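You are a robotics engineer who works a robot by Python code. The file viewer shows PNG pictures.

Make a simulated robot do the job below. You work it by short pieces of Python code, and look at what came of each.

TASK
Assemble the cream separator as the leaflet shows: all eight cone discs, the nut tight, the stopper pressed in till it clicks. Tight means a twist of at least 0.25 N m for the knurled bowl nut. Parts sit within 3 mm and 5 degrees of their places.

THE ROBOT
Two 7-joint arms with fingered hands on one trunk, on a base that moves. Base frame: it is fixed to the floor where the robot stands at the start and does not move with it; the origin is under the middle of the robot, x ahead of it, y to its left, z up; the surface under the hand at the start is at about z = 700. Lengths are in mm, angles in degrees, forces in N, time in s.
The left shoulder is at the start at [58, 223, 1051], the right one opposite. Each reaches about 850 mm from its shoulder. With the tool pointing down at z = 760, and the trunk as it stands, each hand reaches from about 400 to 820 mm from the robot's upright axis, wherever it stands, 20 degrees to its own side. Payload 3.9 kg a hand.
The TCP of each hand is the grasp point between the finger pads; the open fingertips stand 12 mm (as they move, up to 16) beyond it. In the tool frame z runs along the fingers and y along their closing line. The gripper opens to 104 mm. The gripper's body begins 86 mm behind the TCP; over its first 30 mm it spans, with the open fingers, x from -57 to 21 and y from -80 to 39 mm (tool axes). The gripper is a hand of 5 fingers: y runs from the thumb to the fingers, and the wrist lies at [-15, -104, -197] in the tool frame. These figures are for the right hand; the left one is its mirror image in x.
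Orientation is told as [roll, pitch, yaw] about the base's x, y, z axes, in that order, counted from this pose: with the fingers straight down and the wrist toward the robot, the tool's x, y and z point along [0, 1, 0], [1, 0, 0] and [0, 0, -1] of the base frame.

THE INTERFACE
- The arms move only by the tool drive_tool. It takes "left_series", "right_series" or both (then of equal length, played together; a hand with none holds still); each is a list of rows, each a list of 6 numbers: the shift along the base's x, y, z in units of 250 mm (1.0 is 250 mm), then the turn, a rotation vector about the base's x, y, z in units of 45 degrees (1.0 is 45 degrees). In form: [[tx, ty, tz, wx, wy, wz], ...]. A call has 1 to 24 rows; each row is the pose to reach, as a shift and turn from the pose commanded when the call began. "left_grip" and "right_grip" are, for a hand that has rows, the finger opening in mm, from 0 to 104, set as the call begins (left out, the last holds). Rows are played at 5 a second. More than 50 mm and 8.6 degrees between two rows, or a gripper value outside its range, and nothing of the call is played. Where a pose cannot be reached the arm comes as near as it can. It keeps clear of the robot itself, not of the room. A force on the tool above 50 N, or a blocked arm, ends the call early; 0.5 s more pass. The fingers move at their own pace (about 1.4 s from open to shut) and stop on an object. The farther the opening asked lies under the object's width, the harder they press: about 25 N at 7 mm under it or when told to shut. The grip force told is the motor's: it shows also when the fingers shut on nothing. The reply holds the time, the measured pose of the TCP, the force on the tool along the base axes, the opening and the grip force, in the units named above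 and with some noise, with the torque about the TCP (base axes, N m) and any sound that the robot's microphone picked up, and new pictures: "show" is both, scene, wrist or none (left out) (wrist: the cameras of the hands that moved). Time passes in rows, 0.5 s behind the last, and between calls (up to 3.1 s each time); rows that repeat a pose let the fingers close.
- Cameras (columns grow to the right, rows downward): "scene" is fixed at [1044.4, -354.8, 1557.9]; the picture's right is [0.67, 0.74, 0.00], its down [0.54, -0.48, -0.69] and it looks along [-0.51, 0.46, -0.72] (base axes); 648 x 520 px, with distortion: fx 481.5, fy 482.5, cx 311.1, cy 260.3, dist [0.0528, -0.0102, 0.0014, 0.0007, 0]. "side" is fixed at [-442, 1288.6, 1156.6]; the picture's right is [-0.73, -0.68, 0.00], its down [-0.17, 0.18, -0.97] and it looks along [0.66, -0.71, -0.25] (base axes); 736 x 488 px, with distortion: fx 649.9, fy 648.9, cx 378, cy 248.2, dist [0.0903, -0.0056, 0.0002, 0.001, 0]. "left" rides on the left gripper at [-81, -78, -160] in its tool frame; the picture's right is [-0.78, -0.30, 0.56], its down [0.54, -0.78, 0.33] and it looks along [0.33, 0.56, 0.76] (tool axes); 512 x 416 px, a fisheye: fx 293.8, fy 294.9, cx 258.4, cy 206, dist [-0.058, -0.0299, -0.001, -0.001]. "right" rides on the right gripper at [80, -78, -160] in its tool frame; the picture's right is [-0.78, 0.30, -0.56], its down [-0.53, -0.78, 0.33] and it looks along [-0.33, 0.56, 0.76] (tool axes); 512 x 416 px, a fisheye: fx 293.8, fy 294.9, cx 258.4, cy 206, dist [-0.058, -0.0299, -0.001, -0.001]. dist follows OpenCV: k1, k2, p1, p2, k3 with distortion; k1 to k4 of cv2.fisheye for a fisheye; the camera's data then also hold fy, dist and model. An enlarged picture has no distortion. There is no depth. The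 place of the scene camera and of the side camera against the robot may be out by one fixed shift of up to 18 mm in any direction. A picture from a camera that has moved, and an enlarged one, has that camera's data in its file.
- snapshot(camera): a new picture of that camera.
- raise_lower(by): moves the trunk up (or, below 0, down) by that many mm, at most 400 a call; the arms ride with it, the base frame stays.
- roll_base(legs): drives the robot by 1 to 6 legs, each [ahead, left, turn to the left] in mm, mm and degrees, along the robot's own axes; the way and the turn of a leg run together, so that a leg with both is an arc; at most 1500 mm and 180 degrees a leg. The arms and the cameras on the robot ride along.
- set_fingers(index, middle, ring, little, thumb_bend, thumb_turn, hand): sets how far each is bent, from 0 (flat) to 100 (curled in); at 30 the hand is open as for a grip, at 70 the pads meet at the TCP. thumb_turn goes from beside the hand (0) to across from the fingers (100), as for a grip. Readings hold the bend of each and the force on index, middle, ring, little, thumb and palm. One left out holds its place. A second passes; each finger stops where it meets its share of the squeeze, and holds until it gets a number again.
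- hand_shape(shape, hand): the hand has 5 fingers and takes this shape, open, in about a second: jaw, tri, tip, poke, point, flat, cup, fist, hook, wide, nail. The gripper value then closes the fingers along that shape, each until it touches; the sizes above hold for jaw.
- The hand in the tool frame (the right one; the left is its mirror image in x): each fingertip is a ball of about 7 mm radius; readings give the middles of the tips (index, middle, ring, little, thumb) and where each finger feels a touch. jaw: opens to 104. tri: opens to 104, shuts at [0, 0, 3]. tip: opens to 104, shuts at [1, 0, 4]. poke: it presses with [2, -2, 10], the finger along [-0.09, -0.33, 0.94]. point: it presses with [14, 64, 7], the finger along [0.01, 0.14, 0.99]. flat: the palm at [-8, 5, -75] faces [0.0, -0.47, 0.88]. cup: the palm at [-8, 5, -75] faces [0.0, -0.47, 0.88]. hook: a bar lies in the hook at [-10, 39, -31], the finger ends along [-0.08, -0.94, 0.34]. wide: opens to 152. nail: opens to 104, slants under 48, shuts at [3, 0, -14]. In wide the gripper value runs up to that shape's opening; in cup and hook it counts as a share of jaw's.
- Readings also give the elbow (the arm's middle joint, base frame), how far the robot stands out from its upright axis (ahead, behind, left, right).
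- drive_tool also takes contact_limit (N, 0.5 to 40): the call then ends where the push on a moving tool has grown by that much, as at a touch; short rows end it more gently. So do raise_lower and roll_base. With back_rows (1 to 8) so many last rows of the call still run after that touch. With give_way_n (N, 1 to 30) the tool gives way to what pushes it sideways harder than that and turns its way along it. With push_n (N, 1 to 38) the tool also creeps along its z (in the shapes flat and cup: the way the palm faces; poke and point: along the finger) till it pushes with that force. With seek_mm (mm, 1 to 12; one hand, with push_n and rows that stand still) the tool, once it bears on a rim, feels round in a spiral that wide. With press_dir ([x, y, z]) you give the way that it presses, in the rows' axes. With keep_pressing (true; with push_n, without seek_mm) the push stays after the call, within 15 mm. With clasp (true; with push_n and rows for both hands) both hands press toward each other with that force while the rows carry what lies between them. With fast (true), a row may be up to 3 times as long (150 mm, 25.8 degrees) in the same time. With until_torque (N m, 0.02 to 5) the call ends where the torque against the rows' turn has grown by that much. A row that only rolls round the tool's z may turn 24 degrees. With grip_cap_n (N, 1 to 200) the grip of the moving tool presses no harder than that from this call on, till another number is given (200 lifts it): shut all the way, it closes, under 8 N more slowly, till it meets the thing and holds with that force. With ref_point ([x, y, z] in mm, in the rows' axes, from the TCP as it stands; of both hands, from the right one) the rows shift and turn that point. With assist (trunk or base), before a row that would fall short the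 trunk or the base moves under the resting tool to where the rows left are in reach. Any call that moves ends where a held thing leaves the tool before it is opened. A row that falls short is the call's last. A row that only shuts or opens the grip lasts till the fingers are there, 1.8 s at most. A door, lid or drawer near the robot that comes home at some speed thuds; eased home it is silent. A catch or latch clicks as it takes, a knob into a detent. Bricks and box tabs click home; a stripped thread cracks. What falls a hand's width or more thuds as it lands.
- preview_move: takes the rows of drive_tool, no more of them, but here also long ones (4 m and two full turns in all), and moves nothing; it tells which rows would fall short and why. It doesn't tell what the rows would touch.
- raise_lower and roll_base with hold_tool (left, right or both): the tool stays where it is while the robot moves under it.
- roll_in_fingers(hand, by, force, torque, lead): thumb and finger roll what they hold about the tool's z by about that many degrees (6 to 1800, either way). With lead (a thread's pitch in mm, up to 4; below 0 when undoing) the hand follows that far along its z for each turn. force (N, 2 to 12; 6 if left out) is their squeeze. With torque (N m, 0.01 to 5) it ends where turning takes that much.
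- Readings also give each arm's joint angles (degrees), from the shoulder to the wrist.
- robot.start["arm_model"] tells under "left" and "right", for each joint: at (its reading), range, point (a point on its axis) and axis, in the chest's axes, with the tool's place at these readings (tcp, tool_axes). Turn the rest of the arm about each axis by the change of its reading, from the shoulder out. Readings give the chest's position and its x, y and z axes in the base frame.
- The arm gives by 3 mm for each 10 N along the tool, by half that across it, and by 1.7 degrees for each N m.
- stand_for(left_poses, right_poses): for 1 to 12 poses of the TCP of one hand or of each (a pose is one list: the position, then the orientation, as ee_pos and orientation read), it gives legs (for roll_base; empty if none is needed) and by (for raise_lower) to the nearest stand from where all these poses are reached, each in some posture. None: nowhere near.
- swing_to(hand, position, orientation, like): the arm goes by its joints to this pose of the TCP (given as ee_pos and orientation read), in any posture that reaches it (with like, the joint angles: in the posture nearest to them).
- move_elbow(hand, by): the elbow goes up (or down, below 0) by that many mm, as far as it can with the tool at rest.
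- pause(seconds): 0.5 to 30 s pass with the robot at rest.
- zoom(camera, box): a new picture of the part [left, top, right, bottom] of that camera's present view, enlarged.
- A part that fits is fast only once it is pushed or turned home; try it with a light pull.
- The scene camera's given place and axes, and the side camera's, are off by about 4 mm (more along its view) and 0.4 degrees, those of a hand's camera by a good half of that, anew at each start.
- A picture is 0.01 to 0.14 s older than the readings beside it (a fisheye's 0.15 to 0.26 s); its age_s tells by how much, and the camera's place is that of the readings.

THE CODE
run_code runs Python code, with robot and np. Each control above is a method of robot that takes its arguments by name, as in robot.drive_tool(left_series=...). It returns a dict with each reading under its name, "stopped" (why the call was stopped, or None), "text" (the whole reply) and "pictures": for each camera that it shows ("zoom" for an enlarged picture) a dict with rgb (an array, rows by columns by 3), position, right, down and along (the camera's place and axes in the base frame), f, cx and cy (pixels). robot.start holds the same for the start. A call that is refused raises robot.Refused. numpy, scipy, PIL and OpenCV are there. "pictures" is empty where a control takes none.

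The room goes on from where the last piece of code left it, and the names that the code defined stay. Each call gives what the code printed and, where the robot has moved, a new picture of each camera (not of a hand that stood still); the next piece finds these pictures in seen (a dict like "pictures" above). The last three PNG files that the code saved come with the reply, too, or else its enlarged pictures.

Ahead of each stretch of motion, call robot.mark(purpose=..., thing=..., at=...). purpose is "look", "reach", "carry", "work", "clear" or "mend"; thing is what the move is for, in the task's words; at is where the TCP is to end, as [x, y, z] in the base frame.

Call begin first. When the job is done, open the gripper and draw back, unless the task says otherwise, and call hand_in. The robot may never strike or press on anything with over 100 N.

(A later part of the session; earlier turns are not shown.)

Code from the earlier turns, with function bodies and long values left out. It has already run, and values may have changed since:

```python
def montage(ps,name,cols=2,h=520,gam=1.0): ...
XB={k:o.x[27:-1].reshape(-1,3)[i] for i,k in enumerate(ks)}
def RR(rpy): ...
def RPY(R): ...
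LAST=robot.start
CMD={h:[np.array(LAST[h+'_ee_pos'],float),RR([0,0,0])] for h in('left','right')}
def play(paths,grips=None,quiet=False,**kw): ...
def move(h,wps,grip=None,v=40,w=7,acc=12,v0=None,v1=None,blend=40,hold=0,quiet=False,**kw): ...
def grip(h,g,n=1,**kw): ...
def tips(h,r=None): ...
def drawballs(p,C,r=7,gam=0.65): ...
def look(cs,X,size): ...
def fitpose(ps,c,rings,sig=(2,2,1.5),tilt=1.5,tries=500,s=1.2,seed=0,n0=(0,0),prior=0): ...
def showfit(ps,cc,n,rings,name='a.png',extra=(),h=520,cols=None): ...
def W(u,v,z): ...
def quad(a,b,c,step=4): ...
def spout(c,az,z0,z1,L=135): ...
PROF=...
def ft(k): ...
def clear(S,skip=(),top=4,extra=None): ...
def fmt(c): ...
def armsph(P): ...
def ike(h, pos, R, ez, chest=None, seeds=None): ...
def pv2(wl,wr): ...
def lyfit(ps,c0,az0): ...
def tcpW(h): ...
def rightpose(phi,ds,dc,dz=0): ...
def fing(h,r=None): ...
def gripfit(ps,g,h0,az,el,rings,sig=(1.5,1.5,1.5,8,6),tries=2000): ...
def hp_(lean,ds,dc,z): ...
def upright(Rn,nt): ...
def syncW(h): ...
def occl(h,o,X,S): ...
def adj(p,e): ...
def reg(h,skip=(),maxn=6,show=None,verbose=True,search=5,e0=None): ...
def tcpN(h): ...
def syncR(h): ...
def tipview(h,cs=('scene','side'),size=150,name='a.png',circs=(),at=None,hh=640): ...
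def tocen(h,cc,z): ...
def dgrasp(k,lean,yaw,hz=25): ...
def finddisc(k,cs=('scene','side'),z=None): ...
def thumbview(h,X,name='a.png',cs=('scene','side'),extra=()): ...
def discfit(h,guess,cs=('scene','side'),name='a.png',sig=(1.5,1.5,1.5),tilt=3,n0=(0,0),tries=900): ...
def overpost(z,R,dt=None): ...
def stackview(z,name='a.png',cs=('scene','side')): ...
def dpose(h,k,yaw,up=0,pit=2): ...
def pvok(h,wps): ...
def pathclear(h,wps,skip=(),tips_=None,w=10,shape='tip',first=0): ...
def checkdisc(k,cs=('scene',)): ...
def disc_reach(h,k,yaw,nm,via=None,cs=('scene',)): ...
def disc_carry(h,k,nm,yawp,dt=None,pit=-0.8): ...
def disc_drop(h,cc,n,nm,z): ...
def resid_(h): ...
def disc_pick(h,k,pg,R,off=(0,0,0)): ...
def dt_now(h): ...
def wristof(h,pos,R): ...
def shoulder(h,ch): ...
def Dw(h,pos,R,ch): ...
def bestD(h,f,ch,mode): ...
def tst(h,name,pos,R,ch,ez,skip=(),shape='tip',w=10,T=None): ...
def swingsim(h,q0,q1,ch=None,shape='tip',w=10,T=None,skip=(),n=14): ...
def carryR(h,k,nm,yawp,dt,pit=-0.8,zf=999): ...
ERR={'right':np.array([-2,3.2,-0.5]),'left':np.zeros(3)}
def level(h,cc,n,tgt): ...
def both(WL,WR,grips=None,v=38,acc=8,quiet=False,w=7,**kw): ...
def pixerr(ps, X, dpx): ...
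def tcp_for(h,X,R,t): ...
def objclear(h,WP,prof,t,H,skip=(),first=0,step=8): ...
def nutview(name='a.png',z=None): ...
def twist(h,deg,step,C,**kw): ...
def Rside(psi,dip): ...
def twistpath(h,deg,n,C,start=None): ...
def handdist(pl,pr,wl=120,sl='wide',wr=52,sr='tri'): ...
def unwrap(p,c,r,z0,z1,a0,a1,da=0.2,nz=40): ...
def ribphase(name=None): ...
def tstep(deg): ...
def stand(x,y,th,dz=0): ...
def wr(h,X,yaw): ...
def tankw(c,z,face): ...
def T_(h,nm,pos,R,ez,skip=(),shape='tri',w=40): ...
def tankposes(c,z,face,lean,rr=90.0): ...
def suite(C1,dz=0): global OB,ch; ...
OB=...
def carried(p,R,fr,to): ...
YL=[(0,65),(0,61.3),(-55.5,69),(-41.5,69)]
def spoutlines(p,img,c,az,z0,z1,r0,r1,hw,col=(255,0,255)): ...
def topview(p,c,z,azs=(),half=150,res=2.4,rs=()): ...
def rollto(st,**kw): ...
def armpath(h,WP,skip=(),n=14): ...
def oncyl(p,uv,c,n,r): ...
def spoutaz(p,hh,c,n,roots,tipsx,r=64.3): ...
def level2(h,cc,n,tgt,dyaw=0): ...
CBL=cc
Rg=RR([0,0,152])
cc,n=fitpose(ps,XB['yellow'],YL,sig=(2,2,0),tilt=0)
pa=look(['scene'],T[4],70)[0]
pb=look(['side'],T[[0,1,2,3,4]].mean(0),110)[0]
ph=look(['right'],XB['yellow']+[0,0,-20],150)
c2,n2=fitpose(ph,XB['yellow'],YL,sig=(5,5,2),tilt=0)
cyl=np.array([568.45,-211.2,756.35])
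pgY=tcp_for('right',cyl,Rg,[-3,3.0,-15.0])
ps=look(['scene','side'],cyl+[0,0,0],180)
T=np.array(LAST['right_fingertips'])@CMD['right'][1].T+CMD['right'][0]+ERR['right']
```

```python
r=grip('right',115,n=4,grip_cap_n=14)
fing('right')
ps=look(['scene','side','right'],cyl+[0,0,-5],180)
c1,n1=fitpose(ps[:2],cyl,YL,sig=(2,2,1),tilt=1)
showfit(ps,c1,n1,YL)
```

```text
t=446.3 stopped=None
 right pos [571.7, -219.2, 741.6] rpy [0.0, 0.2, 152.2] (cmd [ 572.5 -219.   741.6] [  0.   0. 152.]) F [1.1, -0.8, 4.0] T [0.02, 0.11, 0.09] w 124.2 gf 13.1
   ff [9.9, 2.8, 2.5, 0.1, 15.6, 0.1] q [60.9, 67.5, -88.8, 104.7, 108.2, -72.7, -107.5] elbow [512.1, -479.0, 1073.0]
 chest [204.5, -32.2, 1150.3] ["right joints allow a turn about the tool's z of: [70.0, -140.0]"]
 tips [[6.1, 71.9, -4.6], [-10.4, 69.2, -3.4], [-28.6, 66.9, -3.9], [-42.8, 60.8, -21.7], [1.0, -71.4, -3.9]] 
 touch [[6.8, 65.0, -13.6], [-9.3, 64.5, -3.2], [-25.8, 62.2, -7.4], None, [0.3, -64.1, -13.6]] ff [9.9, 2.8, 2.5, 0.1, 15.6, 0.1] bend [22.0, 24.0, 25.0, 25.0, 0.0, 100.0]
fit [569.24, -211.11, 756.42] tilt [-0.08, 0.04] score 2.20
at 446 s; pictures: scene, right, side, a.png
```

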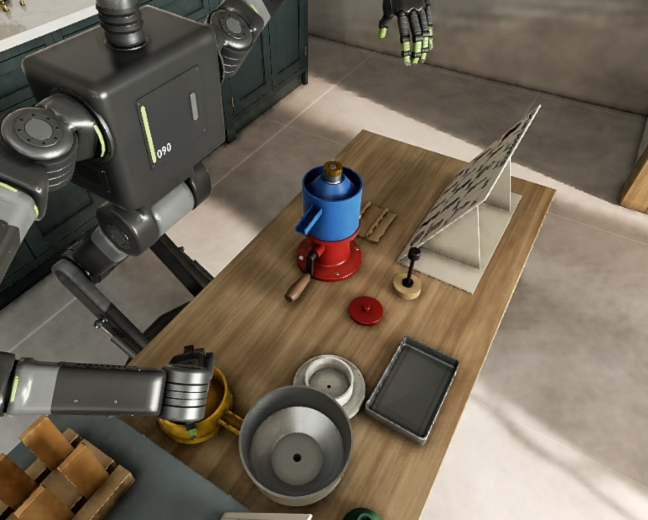

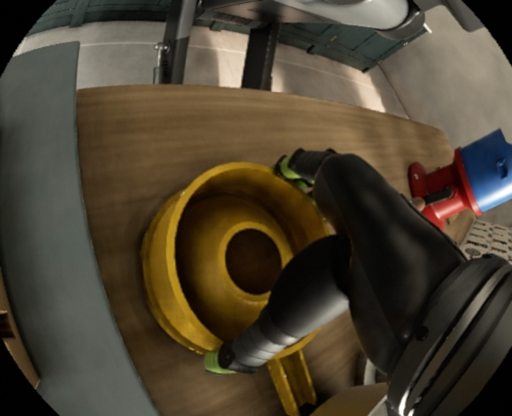

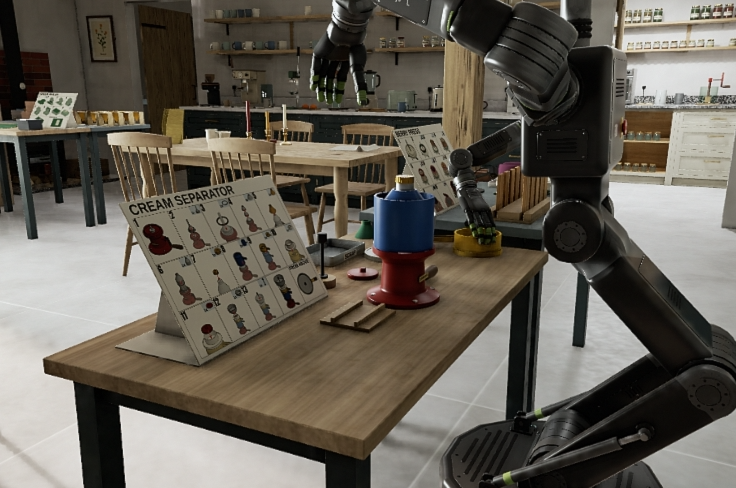

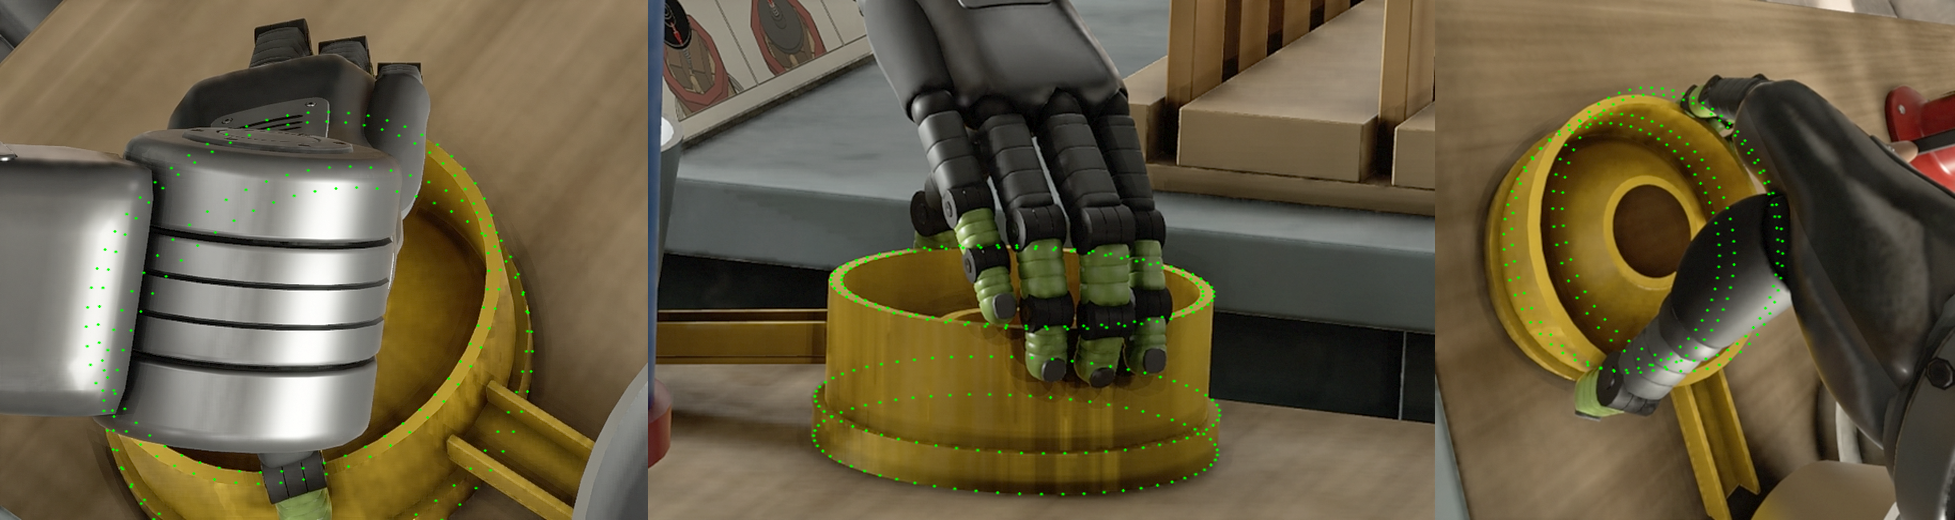

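```python
T=tips('right')
pa=look(['right'],T[4]+[0,0,15],80)[0]; pb=look(['right'],T[0]+[0,0,15],80)[0]; pc=look(['scene'],T[4]+[0,0,15],80)[0]
montage([(255*(p['rgb']/255.)**0.6).astype(np.uint8) for p in (pa,pb,pc)],'a.png',cols=3,h=560)
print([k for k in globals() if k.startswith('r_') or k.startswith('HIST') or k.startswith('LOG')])
```

```text
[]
at 446 s; pictures: a.png
```

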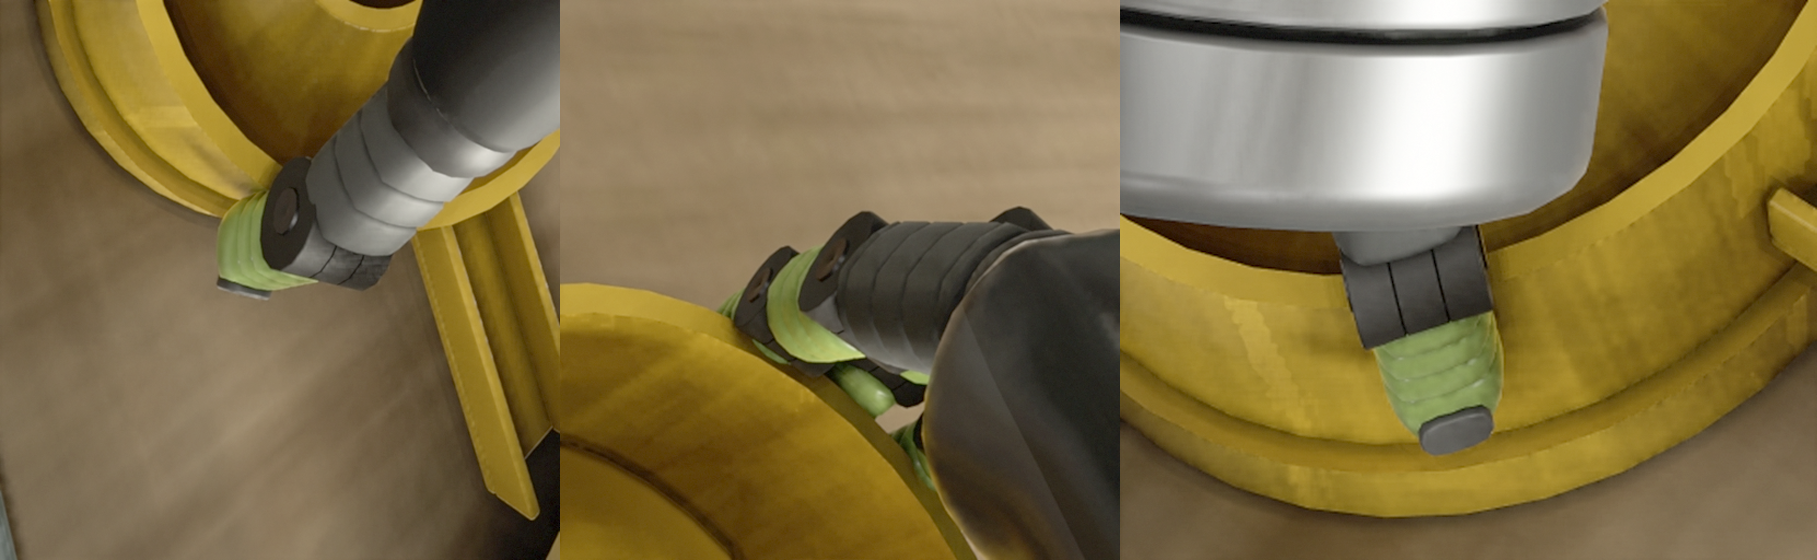

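```python
p0=CMD['right'][0].copy(); p1=p0+Rg@np.array([0,-3.5,0])
robot.mark(purpose='mend',thing='yellow cover',at=p1.tolist())
r=play({'right':[(p0,Rg),(p0,Rg),(p0*0.5+p1*0.5,Rg),(p1,Rg)]},{'right':134})
fing('right')
r=grip('right',115,n=3,grip_cap_n=14)
fing('right')
```

```text
t=448.5 stopped=None
 right pos [574.4, -219.2, 740.4] rpy [0.1, 0.4, 152.1] (cmd [ 575.6 -220.6  741.6] [  0.   0. 152.]) F [-1.0, 0.6, 0.7] T [0.01, -0.02, 0.0] w 133.3 gf 0.1
   ff [0.9, 0.0, 0.0, 0.1, 0.3, 0.0] q [60.8, 67.2, -88.7, 104.0, 108.2, -72.7, -107.8] elbow [513.2, -474.6, 1070.8]
 chest [204.5, -32.2, 1150.3] ["right joints allow a turn about the tool's z of: [70.0, -140.0]"]
 tips [[5.5, 75.3, -7.1], [-12.2, 73.1, -4.6], [-27.0, 75.6, -8.8], [-42.0, 66.6, -26.2], [0.2, -74.5, -6.8]] 
 touch [[6.0, 65.2, -16.6], None, None, None, [-2.1, -62.9, -15.6]] ff [0.9, 0.0, 0.0, 0.1, 0.3, 0.0] bend [20.0, 22.0, 20.0, 17.0, 0.0, 100.0]
t=449.8 stopped=None
 right pos [574.6, -220.2, 741.3] rpy [0.0, 0.2, 152.2] (cmd [ 575.6 -220.6  741.6] [  0.   0. 152.]) F [-0.6, -0.4, 2.7] T [0.01, 0.03, 0.05] w 127.2 gf 14.1
   ff [9.0, 4.5, 1.8, 0.0, 14.5, 0.0] q [60.9, 67.2, -88.7, 104.0, 108.3, -72.9, -107.8] elbow [513.2, -474.6, 1070.8]
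 chest [204.5, -32.1, 1150.3] ["right joints allow a turn about the tool's z of: [70.0, -140.0]"]
 tips [[5.8, 71.6, -5.9], [-11.8, 71.4, -3.1], [-27.7, 68.2, -4.9], [-42.9, 60.0, -22.0], [1.3, -70.6, -4.1]] 
 touch [[5.2, 65.7, -14.6], [-11.3, 66.2, -3.3], [-26.5, 63.1, -8.2], None, [-0.5, -63.0, -13.7]] ff [9.0, 4.5, 1.8, 0.0, 14.5, 0.0] bend [23.0, 24.0, 24.0, 25.0, 0.0, 100.0]
at 450 s; pictures: scene, right, side
```

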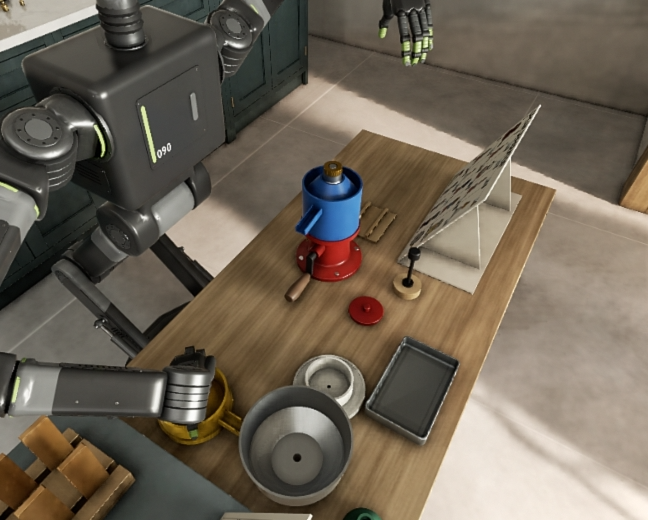

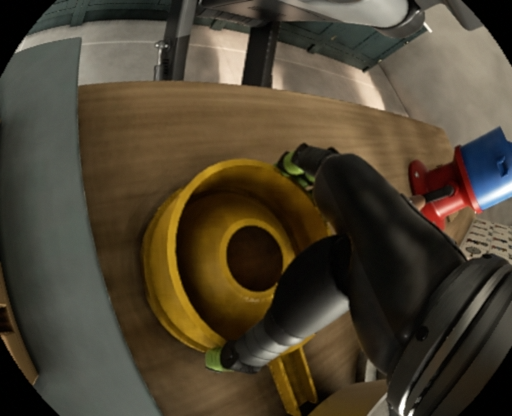

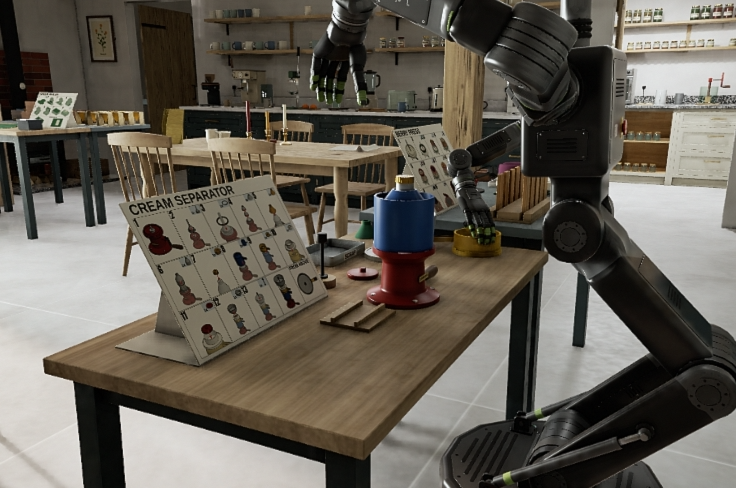

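```python
p1=CMD['right'][0].copy(); d=np.array([np.cos(np.radians(199)),np.sin(np.radians(199)),0])
p2=p1+[0,0,6]+d*3; p3=p1+[0,0,8]+d*26
robot.mark(purpose='carry',thing='yellow cover',at=p3.tolist())
r=move('right',[(p2,Rg,3),(p3,Rg)],v=8,acc=3,hold=1)
fing('right'); print(r['right_mean force'] if 'right_mean force' in r else '')
ps=look(['scene','side','right'],cyl+d*24+[0,0,0],190)
c1,n1=fitpose(ps[:2],cyl+d*24+[0,0,7],YL,sig=(3,3,3),tilt=2)
showfit(ps,c1,n1,YL)
```

```text
t=451.5 stopped=None
 right pos [550.1, -228.5, 748.5] rpy [0.0, 0.4, 152.1] (cmd [ 551.  -229.1  749.6] [  0.   0. 152.]) F [-0.1, 0.2, -0.6] T [-0.03, 0.01, 0.0] w 126.6 gf 14.0
   ff [8.6, 4.6, 3.3, 0.1, 16.1, 0.0] q [59.7, 71.3, -88.7, 110.0, 107.0, -71.3, -106.1] elbow [502.5, -490.8, 1081.3]
 chest [204.7, -32.4, 1150.2] ["right joints allow a turn about the tool's z of: [70.0, -140.0]"]
 tips [[5.8, 71.6, -5.9], [-11.2, 71.3, -3.4], [-27.7, 68.2, -4.9], [-43.2, 60.8, -22.2], [-0.2, -69.5, -3.7]] 
 touch [[5.9, 66.1, -15.0], [-11.4, 65.7, -2.6], [-26.1, 62.6, -7.5], None, [-1.0, -62.6, -14.0]] ff [8.6, 4.6, 3.3, 0.1, 16.1, 0.0] bend [23.0, 24.0, 24.0, 25.0, 0.0, 100.0]

fit [545.78, -220.61, 763.69] tilt [-0.09, 0.01] score 2.25
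at 452 s; pictures: scene, right, side, a.png
```

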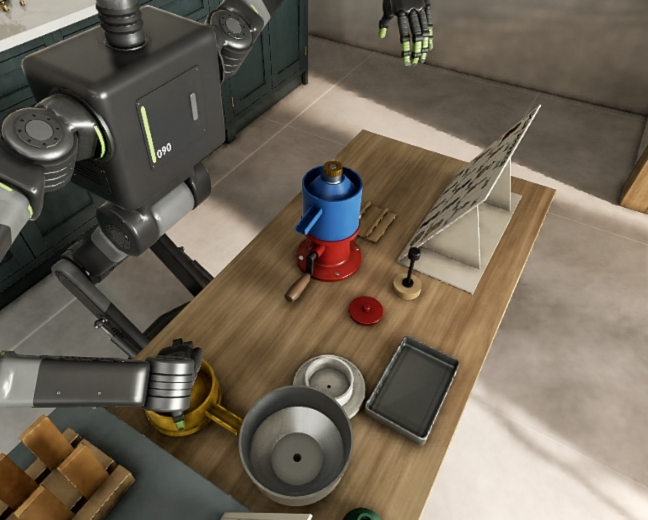

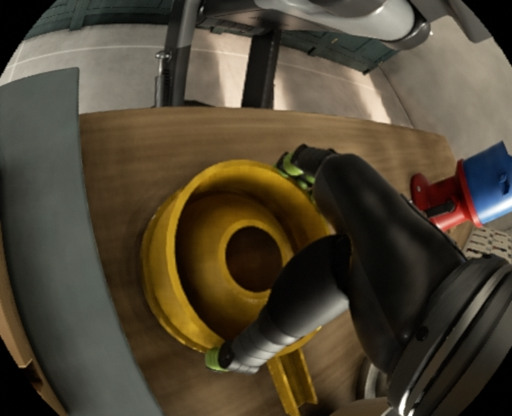

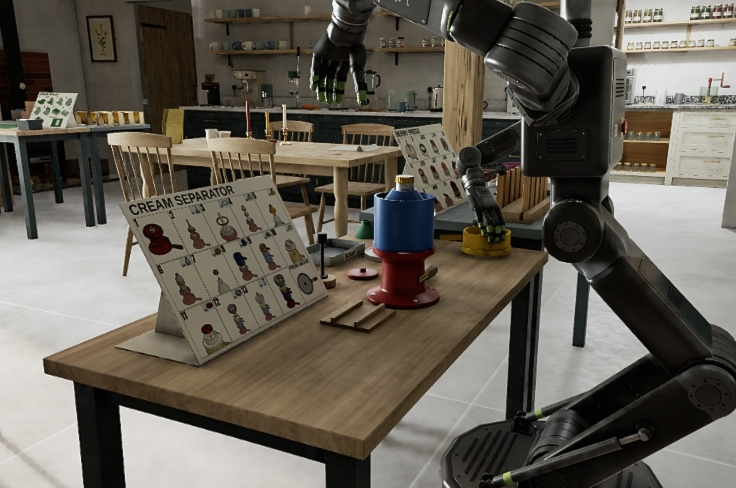

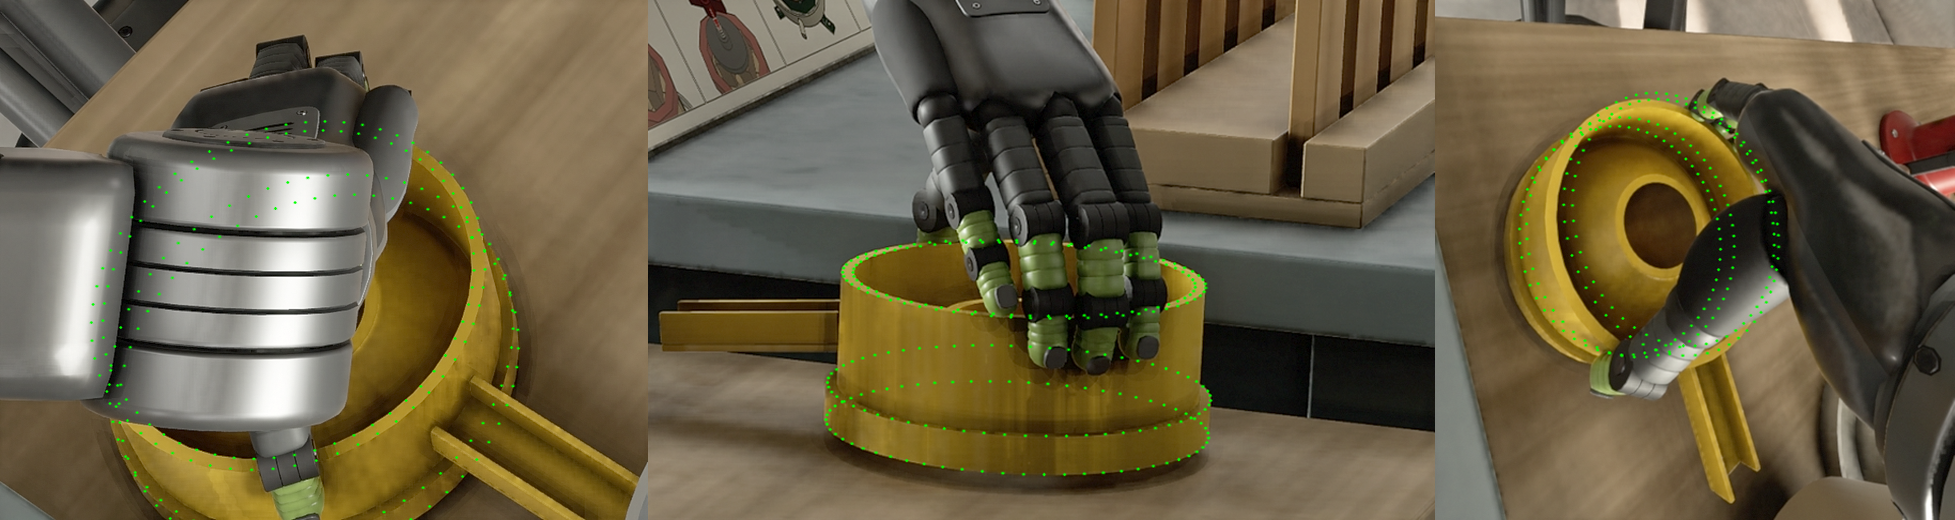

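```python
ps=look(['scene'],c1+np.array([90*np.cos(np.radians(19.5)),90*np.sin(np.radians(19.5)),-25]),130)
montage([(255*(ps[0]['rgb']/255.)**0.7).astype(np.uint8)],'a.png',cols=1,h=780); psp=ps[0]
tY=Rg.T@(c1-CMD['right'][0]-ERR['right']); print('t',tY)
pH,RH=level2('right',c1,n1,[451.1,247.7,1045],dyaw=-92.8); print(pH,RPY(RH))
p0=CMD['right'][0]
WP=[(p0+[-6,6,110],RR([0,0,147]),50),(np.array([520,-90,1015.]),RR([0,0,112]),80),(np.array([478,110,1035.]),RR([0,0,75]),60),(pH,RH)]
print(pvok('right',WP) if True else '')
for a in armpath('right',WP,skip=('yellow','yspout'),n=14): print(a)
print(objclear('right',WP,PROF['yellow'],tY,55.5,skip=('yellow','yspout')))
```

```text
t [ -3.1   4.4 -14.3]
[ 449.   241.8 1031. ] [ 0.  -0.1 59.2]
True
([497, -498, 1085], 'rack', 56, -72)
([489, -507, 1099], 'rack', 84, -75)
([481, -514, 1115], 'rack', 124, -77)
([484, -513, 1122], 'rack', 149, -75)
([496, -505, 1127], 'rack', 150, -72)
([518, -489, 1134], 'rack', 150, -69)
([550, -460, 1144], 'rack', 157, -65)
([585, -414, 1158], 'rack', 170, -63)
([615, -353, 1173], 'rack', 187, -65)
([632, -282, 1191], 'rack', 220, -69)
([632, -211, 1206], 'rack', 263, -74)
([619, -149, 1215], 'stack', 250, -77)
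([604, -109, 1219], 'stack', 234, -79)
([596, -94, 1221], 'stack', 229, -80)
(18.2, 'stack', 49, array([ 466.,  190., 1047.]))
at 452 s; pictures: scene, side, a.png
```

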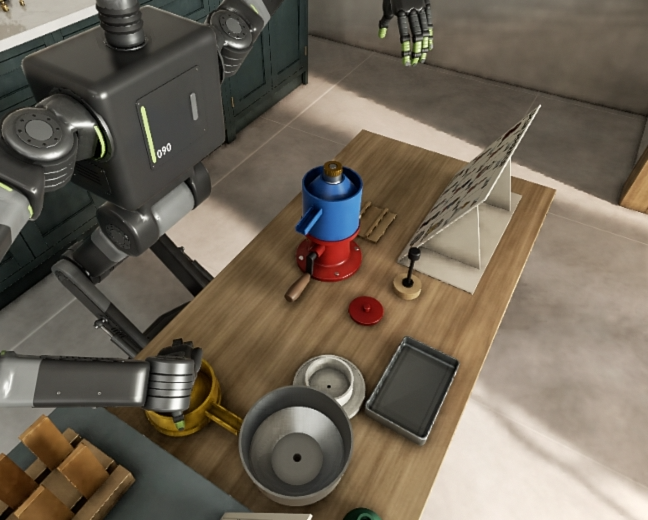

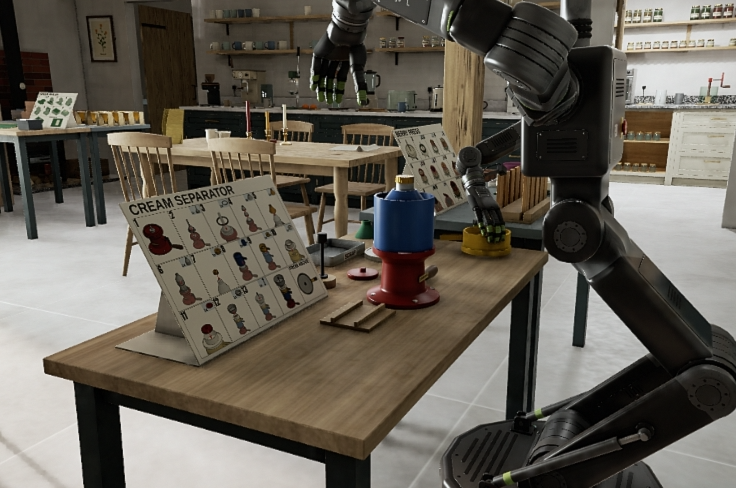

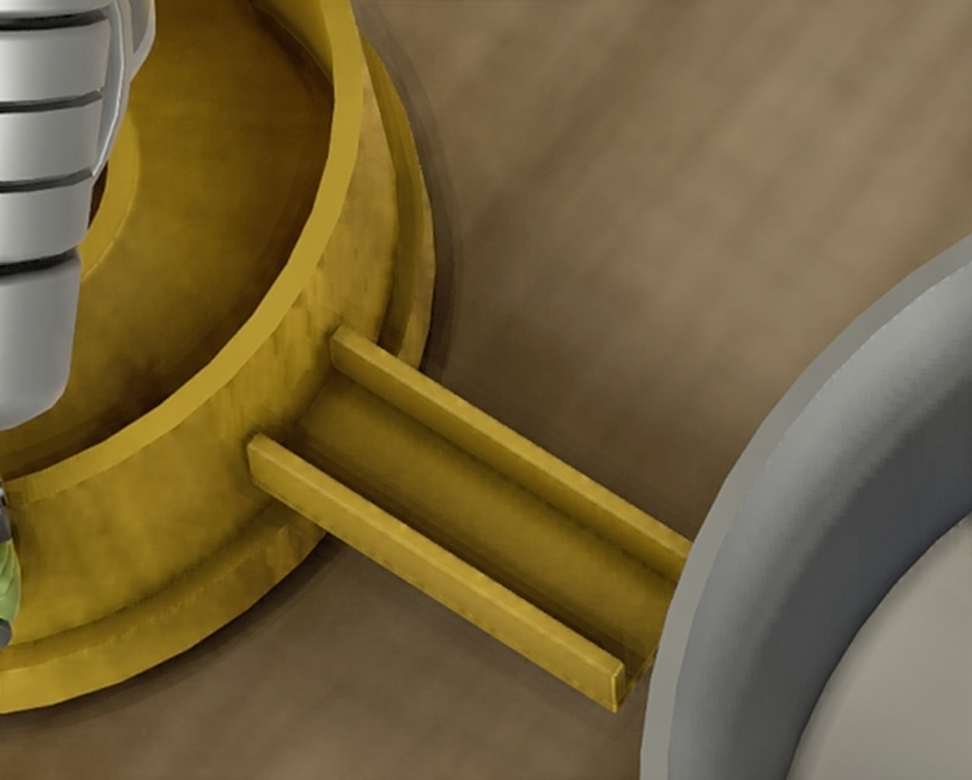

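```python
spoutaz(psp,780,c1,n1,[(347,325),(252,437)],[(616,672),(711,560)],r=65)
robot.mark(purpose='carry',thing='yellow cover',at=pH.tolist())
r=move('right',WP,v=26,acc=4,w=5.5)
OB.pop('yellow',None); OB.pop('yspout',None)
fing('right')
ps=look(['scene','side'],[451.1,247.7,1000],230)
c2,n2=fitpose(ps,[451.1,247.7,1045],YL,sig=(3,3,3),tilt=2)
showfit(ps,c2,n2,YL,cols=2,h=700)
```

```text
root az 20.3 h -23.3 width 24.5 dh -4.6
  tip dz -6 az 18.8 r 133.8
  tip dz -8 az 19.1 r 133.0
  tip dz -10 az 19.4 r 132.3
t=459.3 stopped=None
 right pos [447.5, 241.9, 1029.8] rpy [-0.2, 0.4, 59.4] (cmd [ 449.   241.8 1031. ] [ 0.  -0.1 59.2]) F [-0.3, 0.9, -0.9] T [0.02, 0.01, 0.01] w 126.2 gf 13.9
   ff [10.3, 5.6, 5.6, 0.0, 21.1, 0.0] q [111.3, -4.5, -87.4, 109.4, 71.1, -75.3, 77.9] elbow [590.4, -96.7, 1247.7]
 chest [204.7, -28.5, 1149.8] ["right joints allow a turn about the tool's z of: [50.0, -140.0]"]
 tips [[7.4, 70.2, -5.2], [-10.3, 70.0, -3.0], [-27.3, 66.9, -3.8], [-43.3, 61.4, -23.6], [1.0, -69.0, -3.9]] 
 touch [[6.0, 65.6, -13.6], [-9.5, 66.2, -2.6], [-25.8, 62.8, -7.6], None, [-0.2, -62.9, -14.3]] ff [10.3, 5.6, 5.6, 0.0, 21.1, 0.0] bend [23.0, 24.0, 25.0, 23.0, 0.0, 100.0]
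fit [447.47, 245.37, 1042.43] tilt [0.8, -0.14] score 3.46
at 459 s; pictures: scene, right, side, a.png
```

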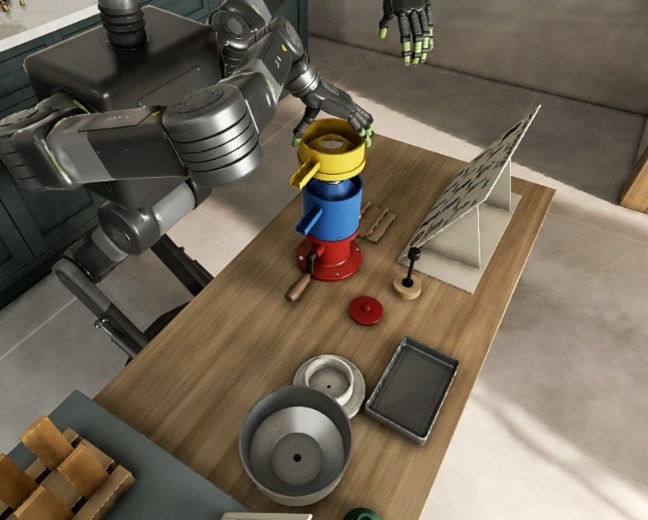

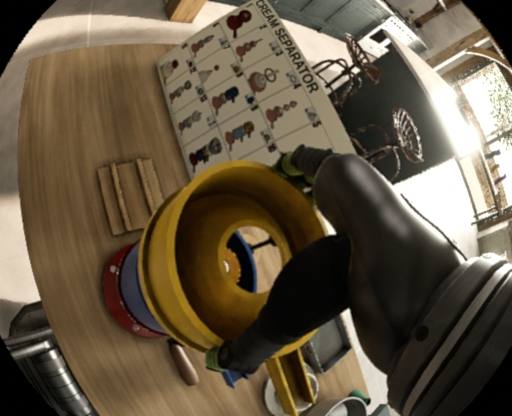

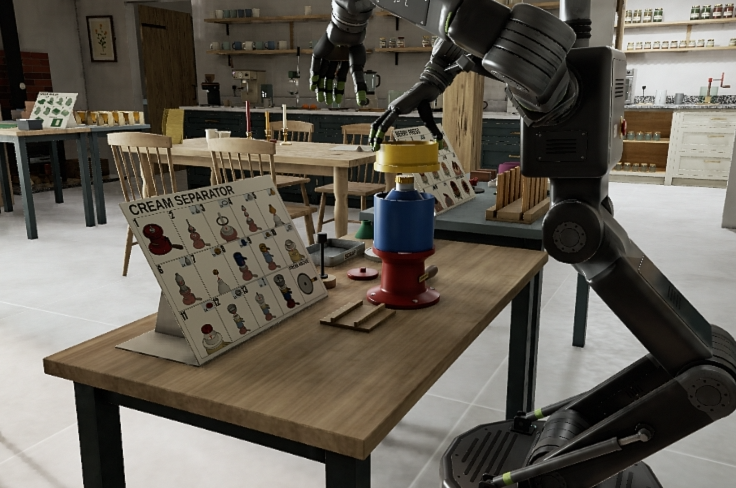

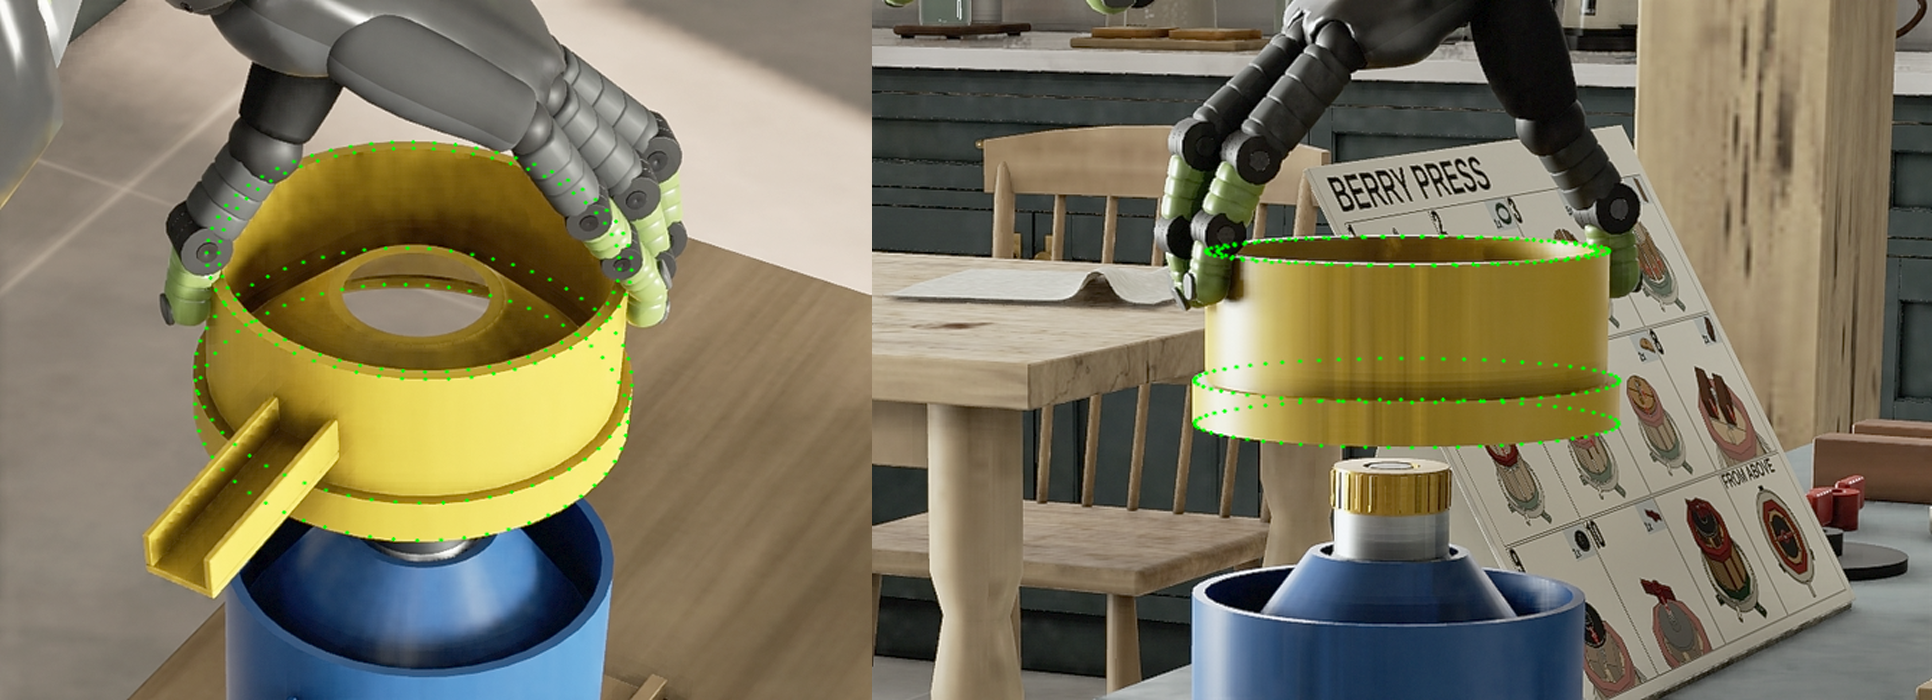

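```python
spoutaz(ps[0],700,c2,n2,[(274,398),(338,420)],[(145,534),(217,560)],r=65)
pz=look(['scene'],[480,150,955],230)[0]
montage([pz['rgb']],'a.png',cols=1,h=900)
```

```text
root az -74.4 h -18.9 width 22.6 dh -1.0
  tip dz -6 az -73.9 r 133.2
  tip dz -8 az -74.5 r 131.1
  tip dz -10 az -75.1 r 129.0
at 459 s; pictures: a.png
```

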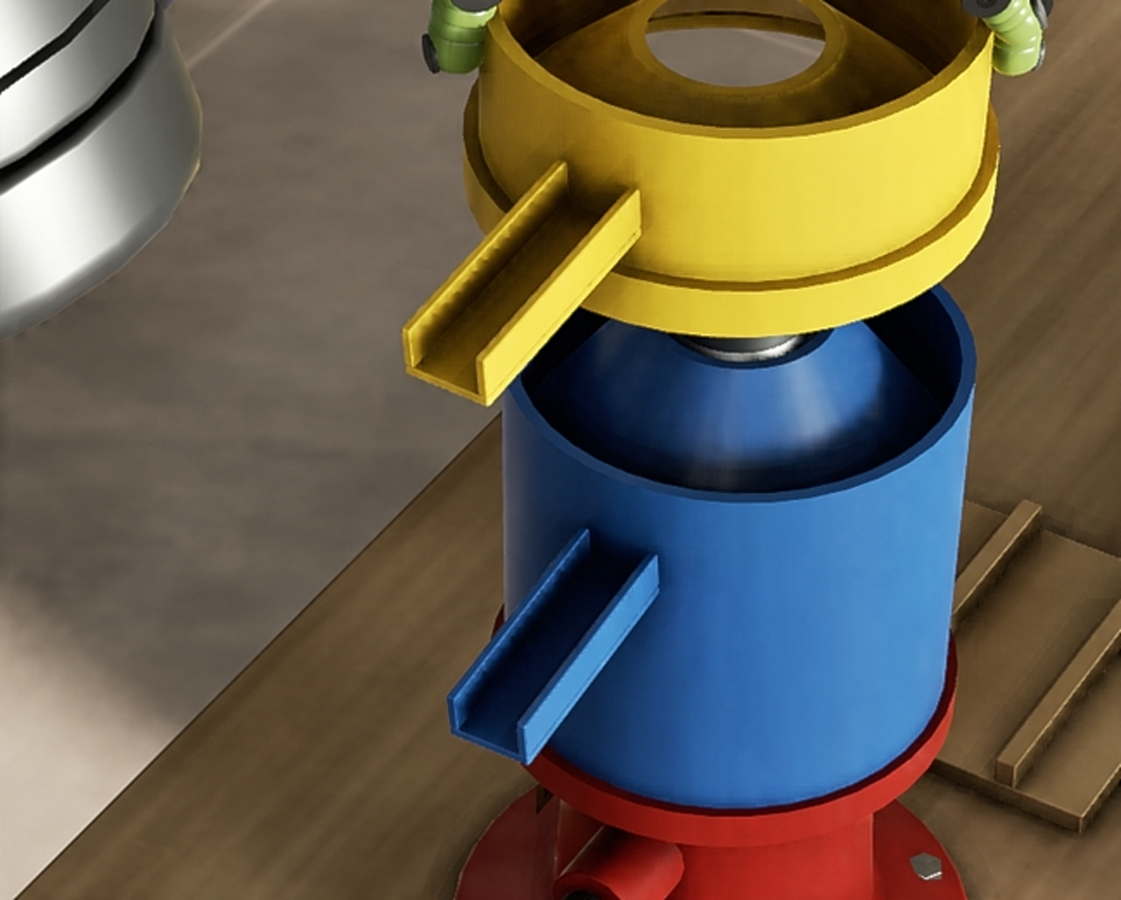

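```python
pB,RB=level2('right',c2,n2,[451.1,247.7,991.5],dyaw=1.1)
robot.mark(purpose='carry',thing='yellow cover',at=(pB-[0,0,15]).tolist())
r=move('right',[(pB+[0,0,30],RB,12),(pB,RB)],v=14,acc=4,hold=1)
ps=look(['scene','side'],[451.1,247.7,960],190)
c3,n3=fitpose(ps,[451.1,247.7,991.5],YL,sig=(1.5,1.5,1.5),tilt=1)
cb,nb=fitpose(ps,CBL,[(0,64.3),(-110.7,64.3)],sig=(1,1,0),tilt=0)
showfit(ps,c3,n3,YL,cols=2,h=700)
```

```text
t=460.9 stopped=None
 right pos [452.4, 243.4, 978.8] rpy [-0.9, 0.0, 60.4] (cmd [452.8 244.1 980. ] [-0.7 -0.4 60.3]) F [-0.6, 0.4, -0.4] T [0.02, -0.01, -0.02] w 126.3 gf 13.9
   ff [11.0, 5.6, 5.5, 0.0, 21.8, 0.0] q [105.4, -5.3, -92.5, 110.4, 63.0, -73.9, 79.4] elbow [598.1, -90.7, 1214.4]
 chest [205.0, -28.4, 1149.6] ["right joints allow a turn about the tool's z of: [50.0, -140.0]"]
fit [451.44, 247.55, 991.96] tilt [-0.01, -0.14] score 3.35
fit [450.6, 248.84, 930.48] tilt [0.0, 0.0] score 1.31
at 461 s; pictures: scene, right, side, a.png
```

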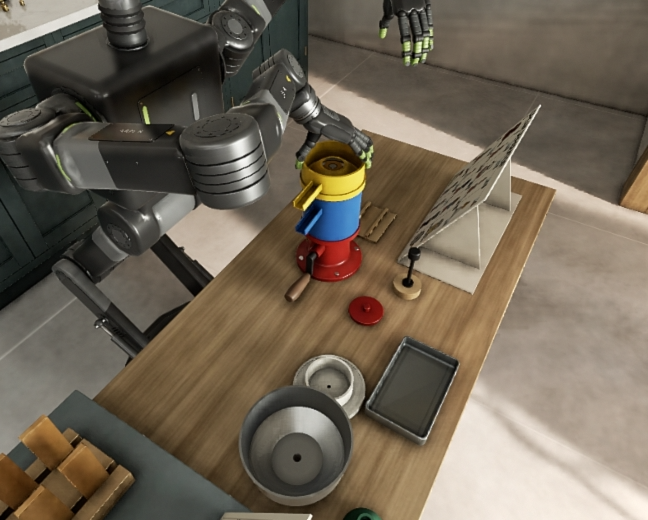

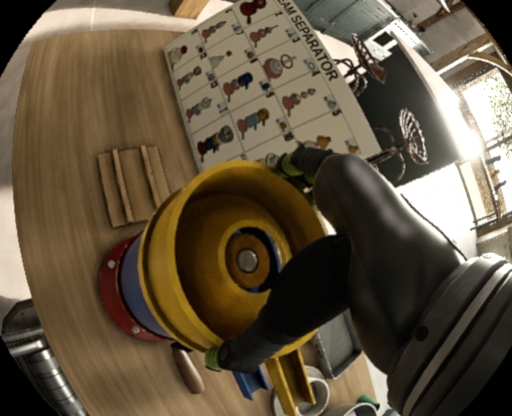

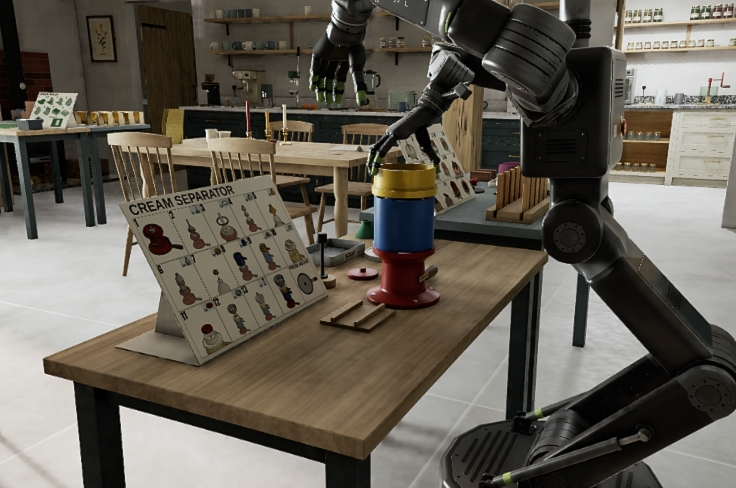

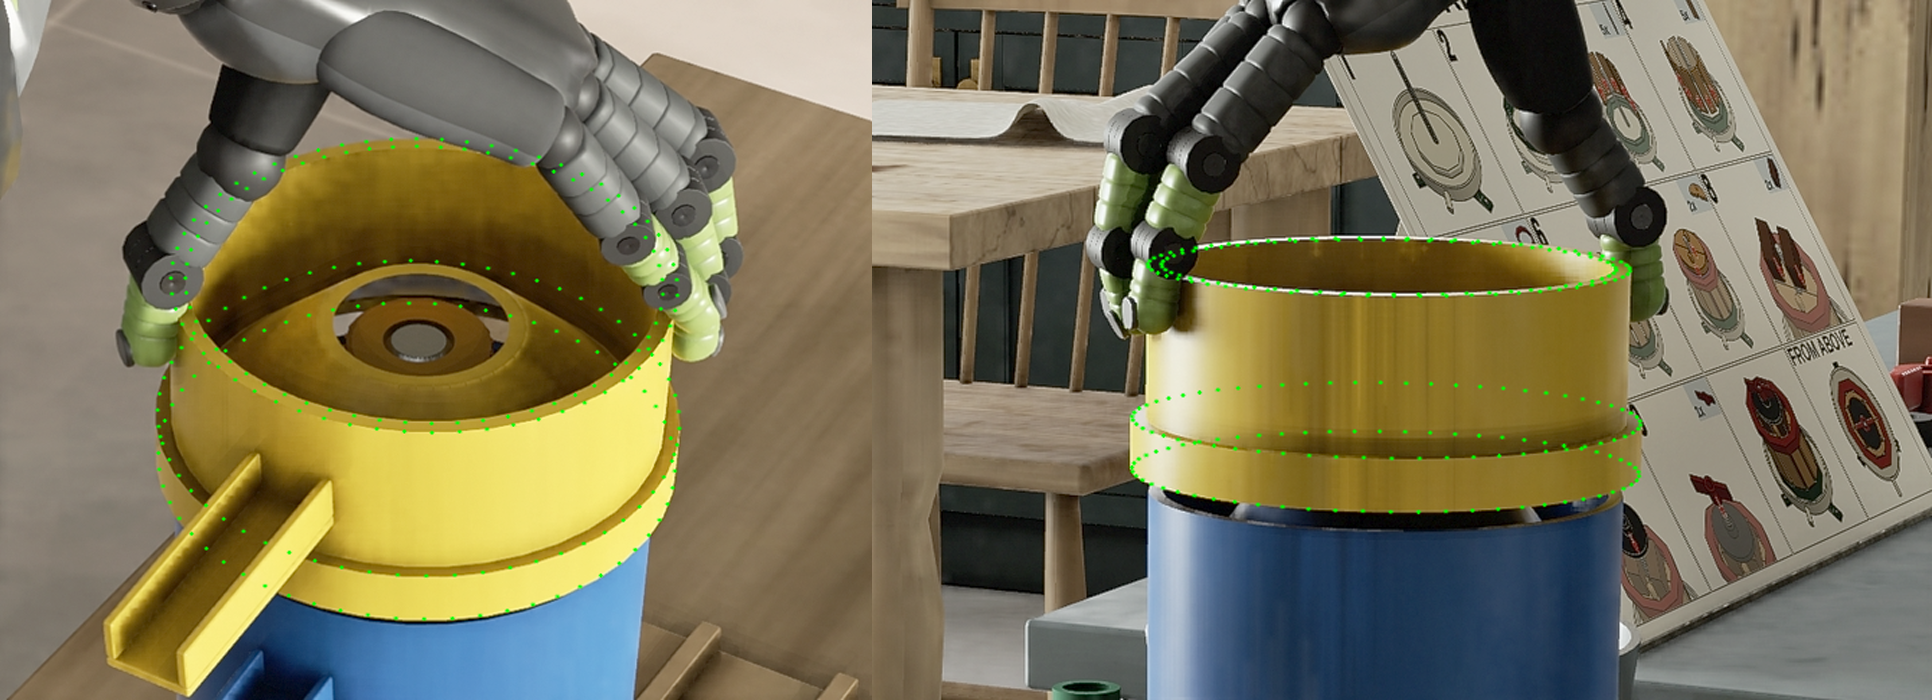

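```python
p0,R_=CMD['right']; p0=p0.copy(); R_=R_.copy()
d=np.array([-0.4,0.3,0])
rows=[(p0+d+[0,0,-z],R_) for z in np.arange(2.5,23,2.0)]
r=play({'right':rows},contact_limit=4)
fing('right')
ps=look(['scene','side'],[451.1,247.7,950],190)
c4,n4=fitpose(ps,[451.1,247.7,977],YL,sig=(1.5,1.5,4),tilt=1)
showfit(ps,c4,n4,YL,cols=2,h=700)
```

```text
t=463.4 stopped=stopped in row 10 (right hand): the force on the tool changed by as much as was asked; the commanded pose now lies on the row's line, as far along as the tool got
 right pos [451.7, 245.4, 965.6] rpy [-1.0, 0.0, 60.4] (cmd [451.7 245.4 965.6] [-1.   0.  60.4]) F [0.3, 0.2, -1.8] T [-0.02, 0.03, -0.01] w 126.3 gf 14.1
   ff [11.2, 5.9, 5.4, 0.0, 22.2, 0.1] q [99.9, -5.4, -92.3, 110.5, 58.6, -76.2, 78.4] elbow [600.2, -87.5, 1190.4]
 chest [203.7, -29.5, 1153.4] ["right joints allow a turn about the tool's z of: [50.0, -140.0]", "stopped in row 10 (right hand): the force on the tool changed by as much as was asked; the commanded pose now lies on the row's line, as far along as the tool got"]
 tips [[6.1, 71.2, -3.8], [-11.4, 69.2, -3.4], [-27.3, 66.9, -3.8], [-43.3, 61.4, -23.6], [1.0, -69.0, -3.9]] 
 touch [[6.2, 66.0, -14.5], [-11.2, 66.2, -2.9], [-25.3, 62.9, -6.3], None, [-0.6, -63.3, -13.6]] ff [11.2, 5.9, 5.4, 0.0, 22.2, 0.1] bend [23.0, 24.0, 25.0, 23.0, 0.0, 99.0]
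fit [451.31, 247.48, 977.91] tilt [0.15, -0.18] score 3.37
at 463 s; pictures: scene, right, side, a.png
```

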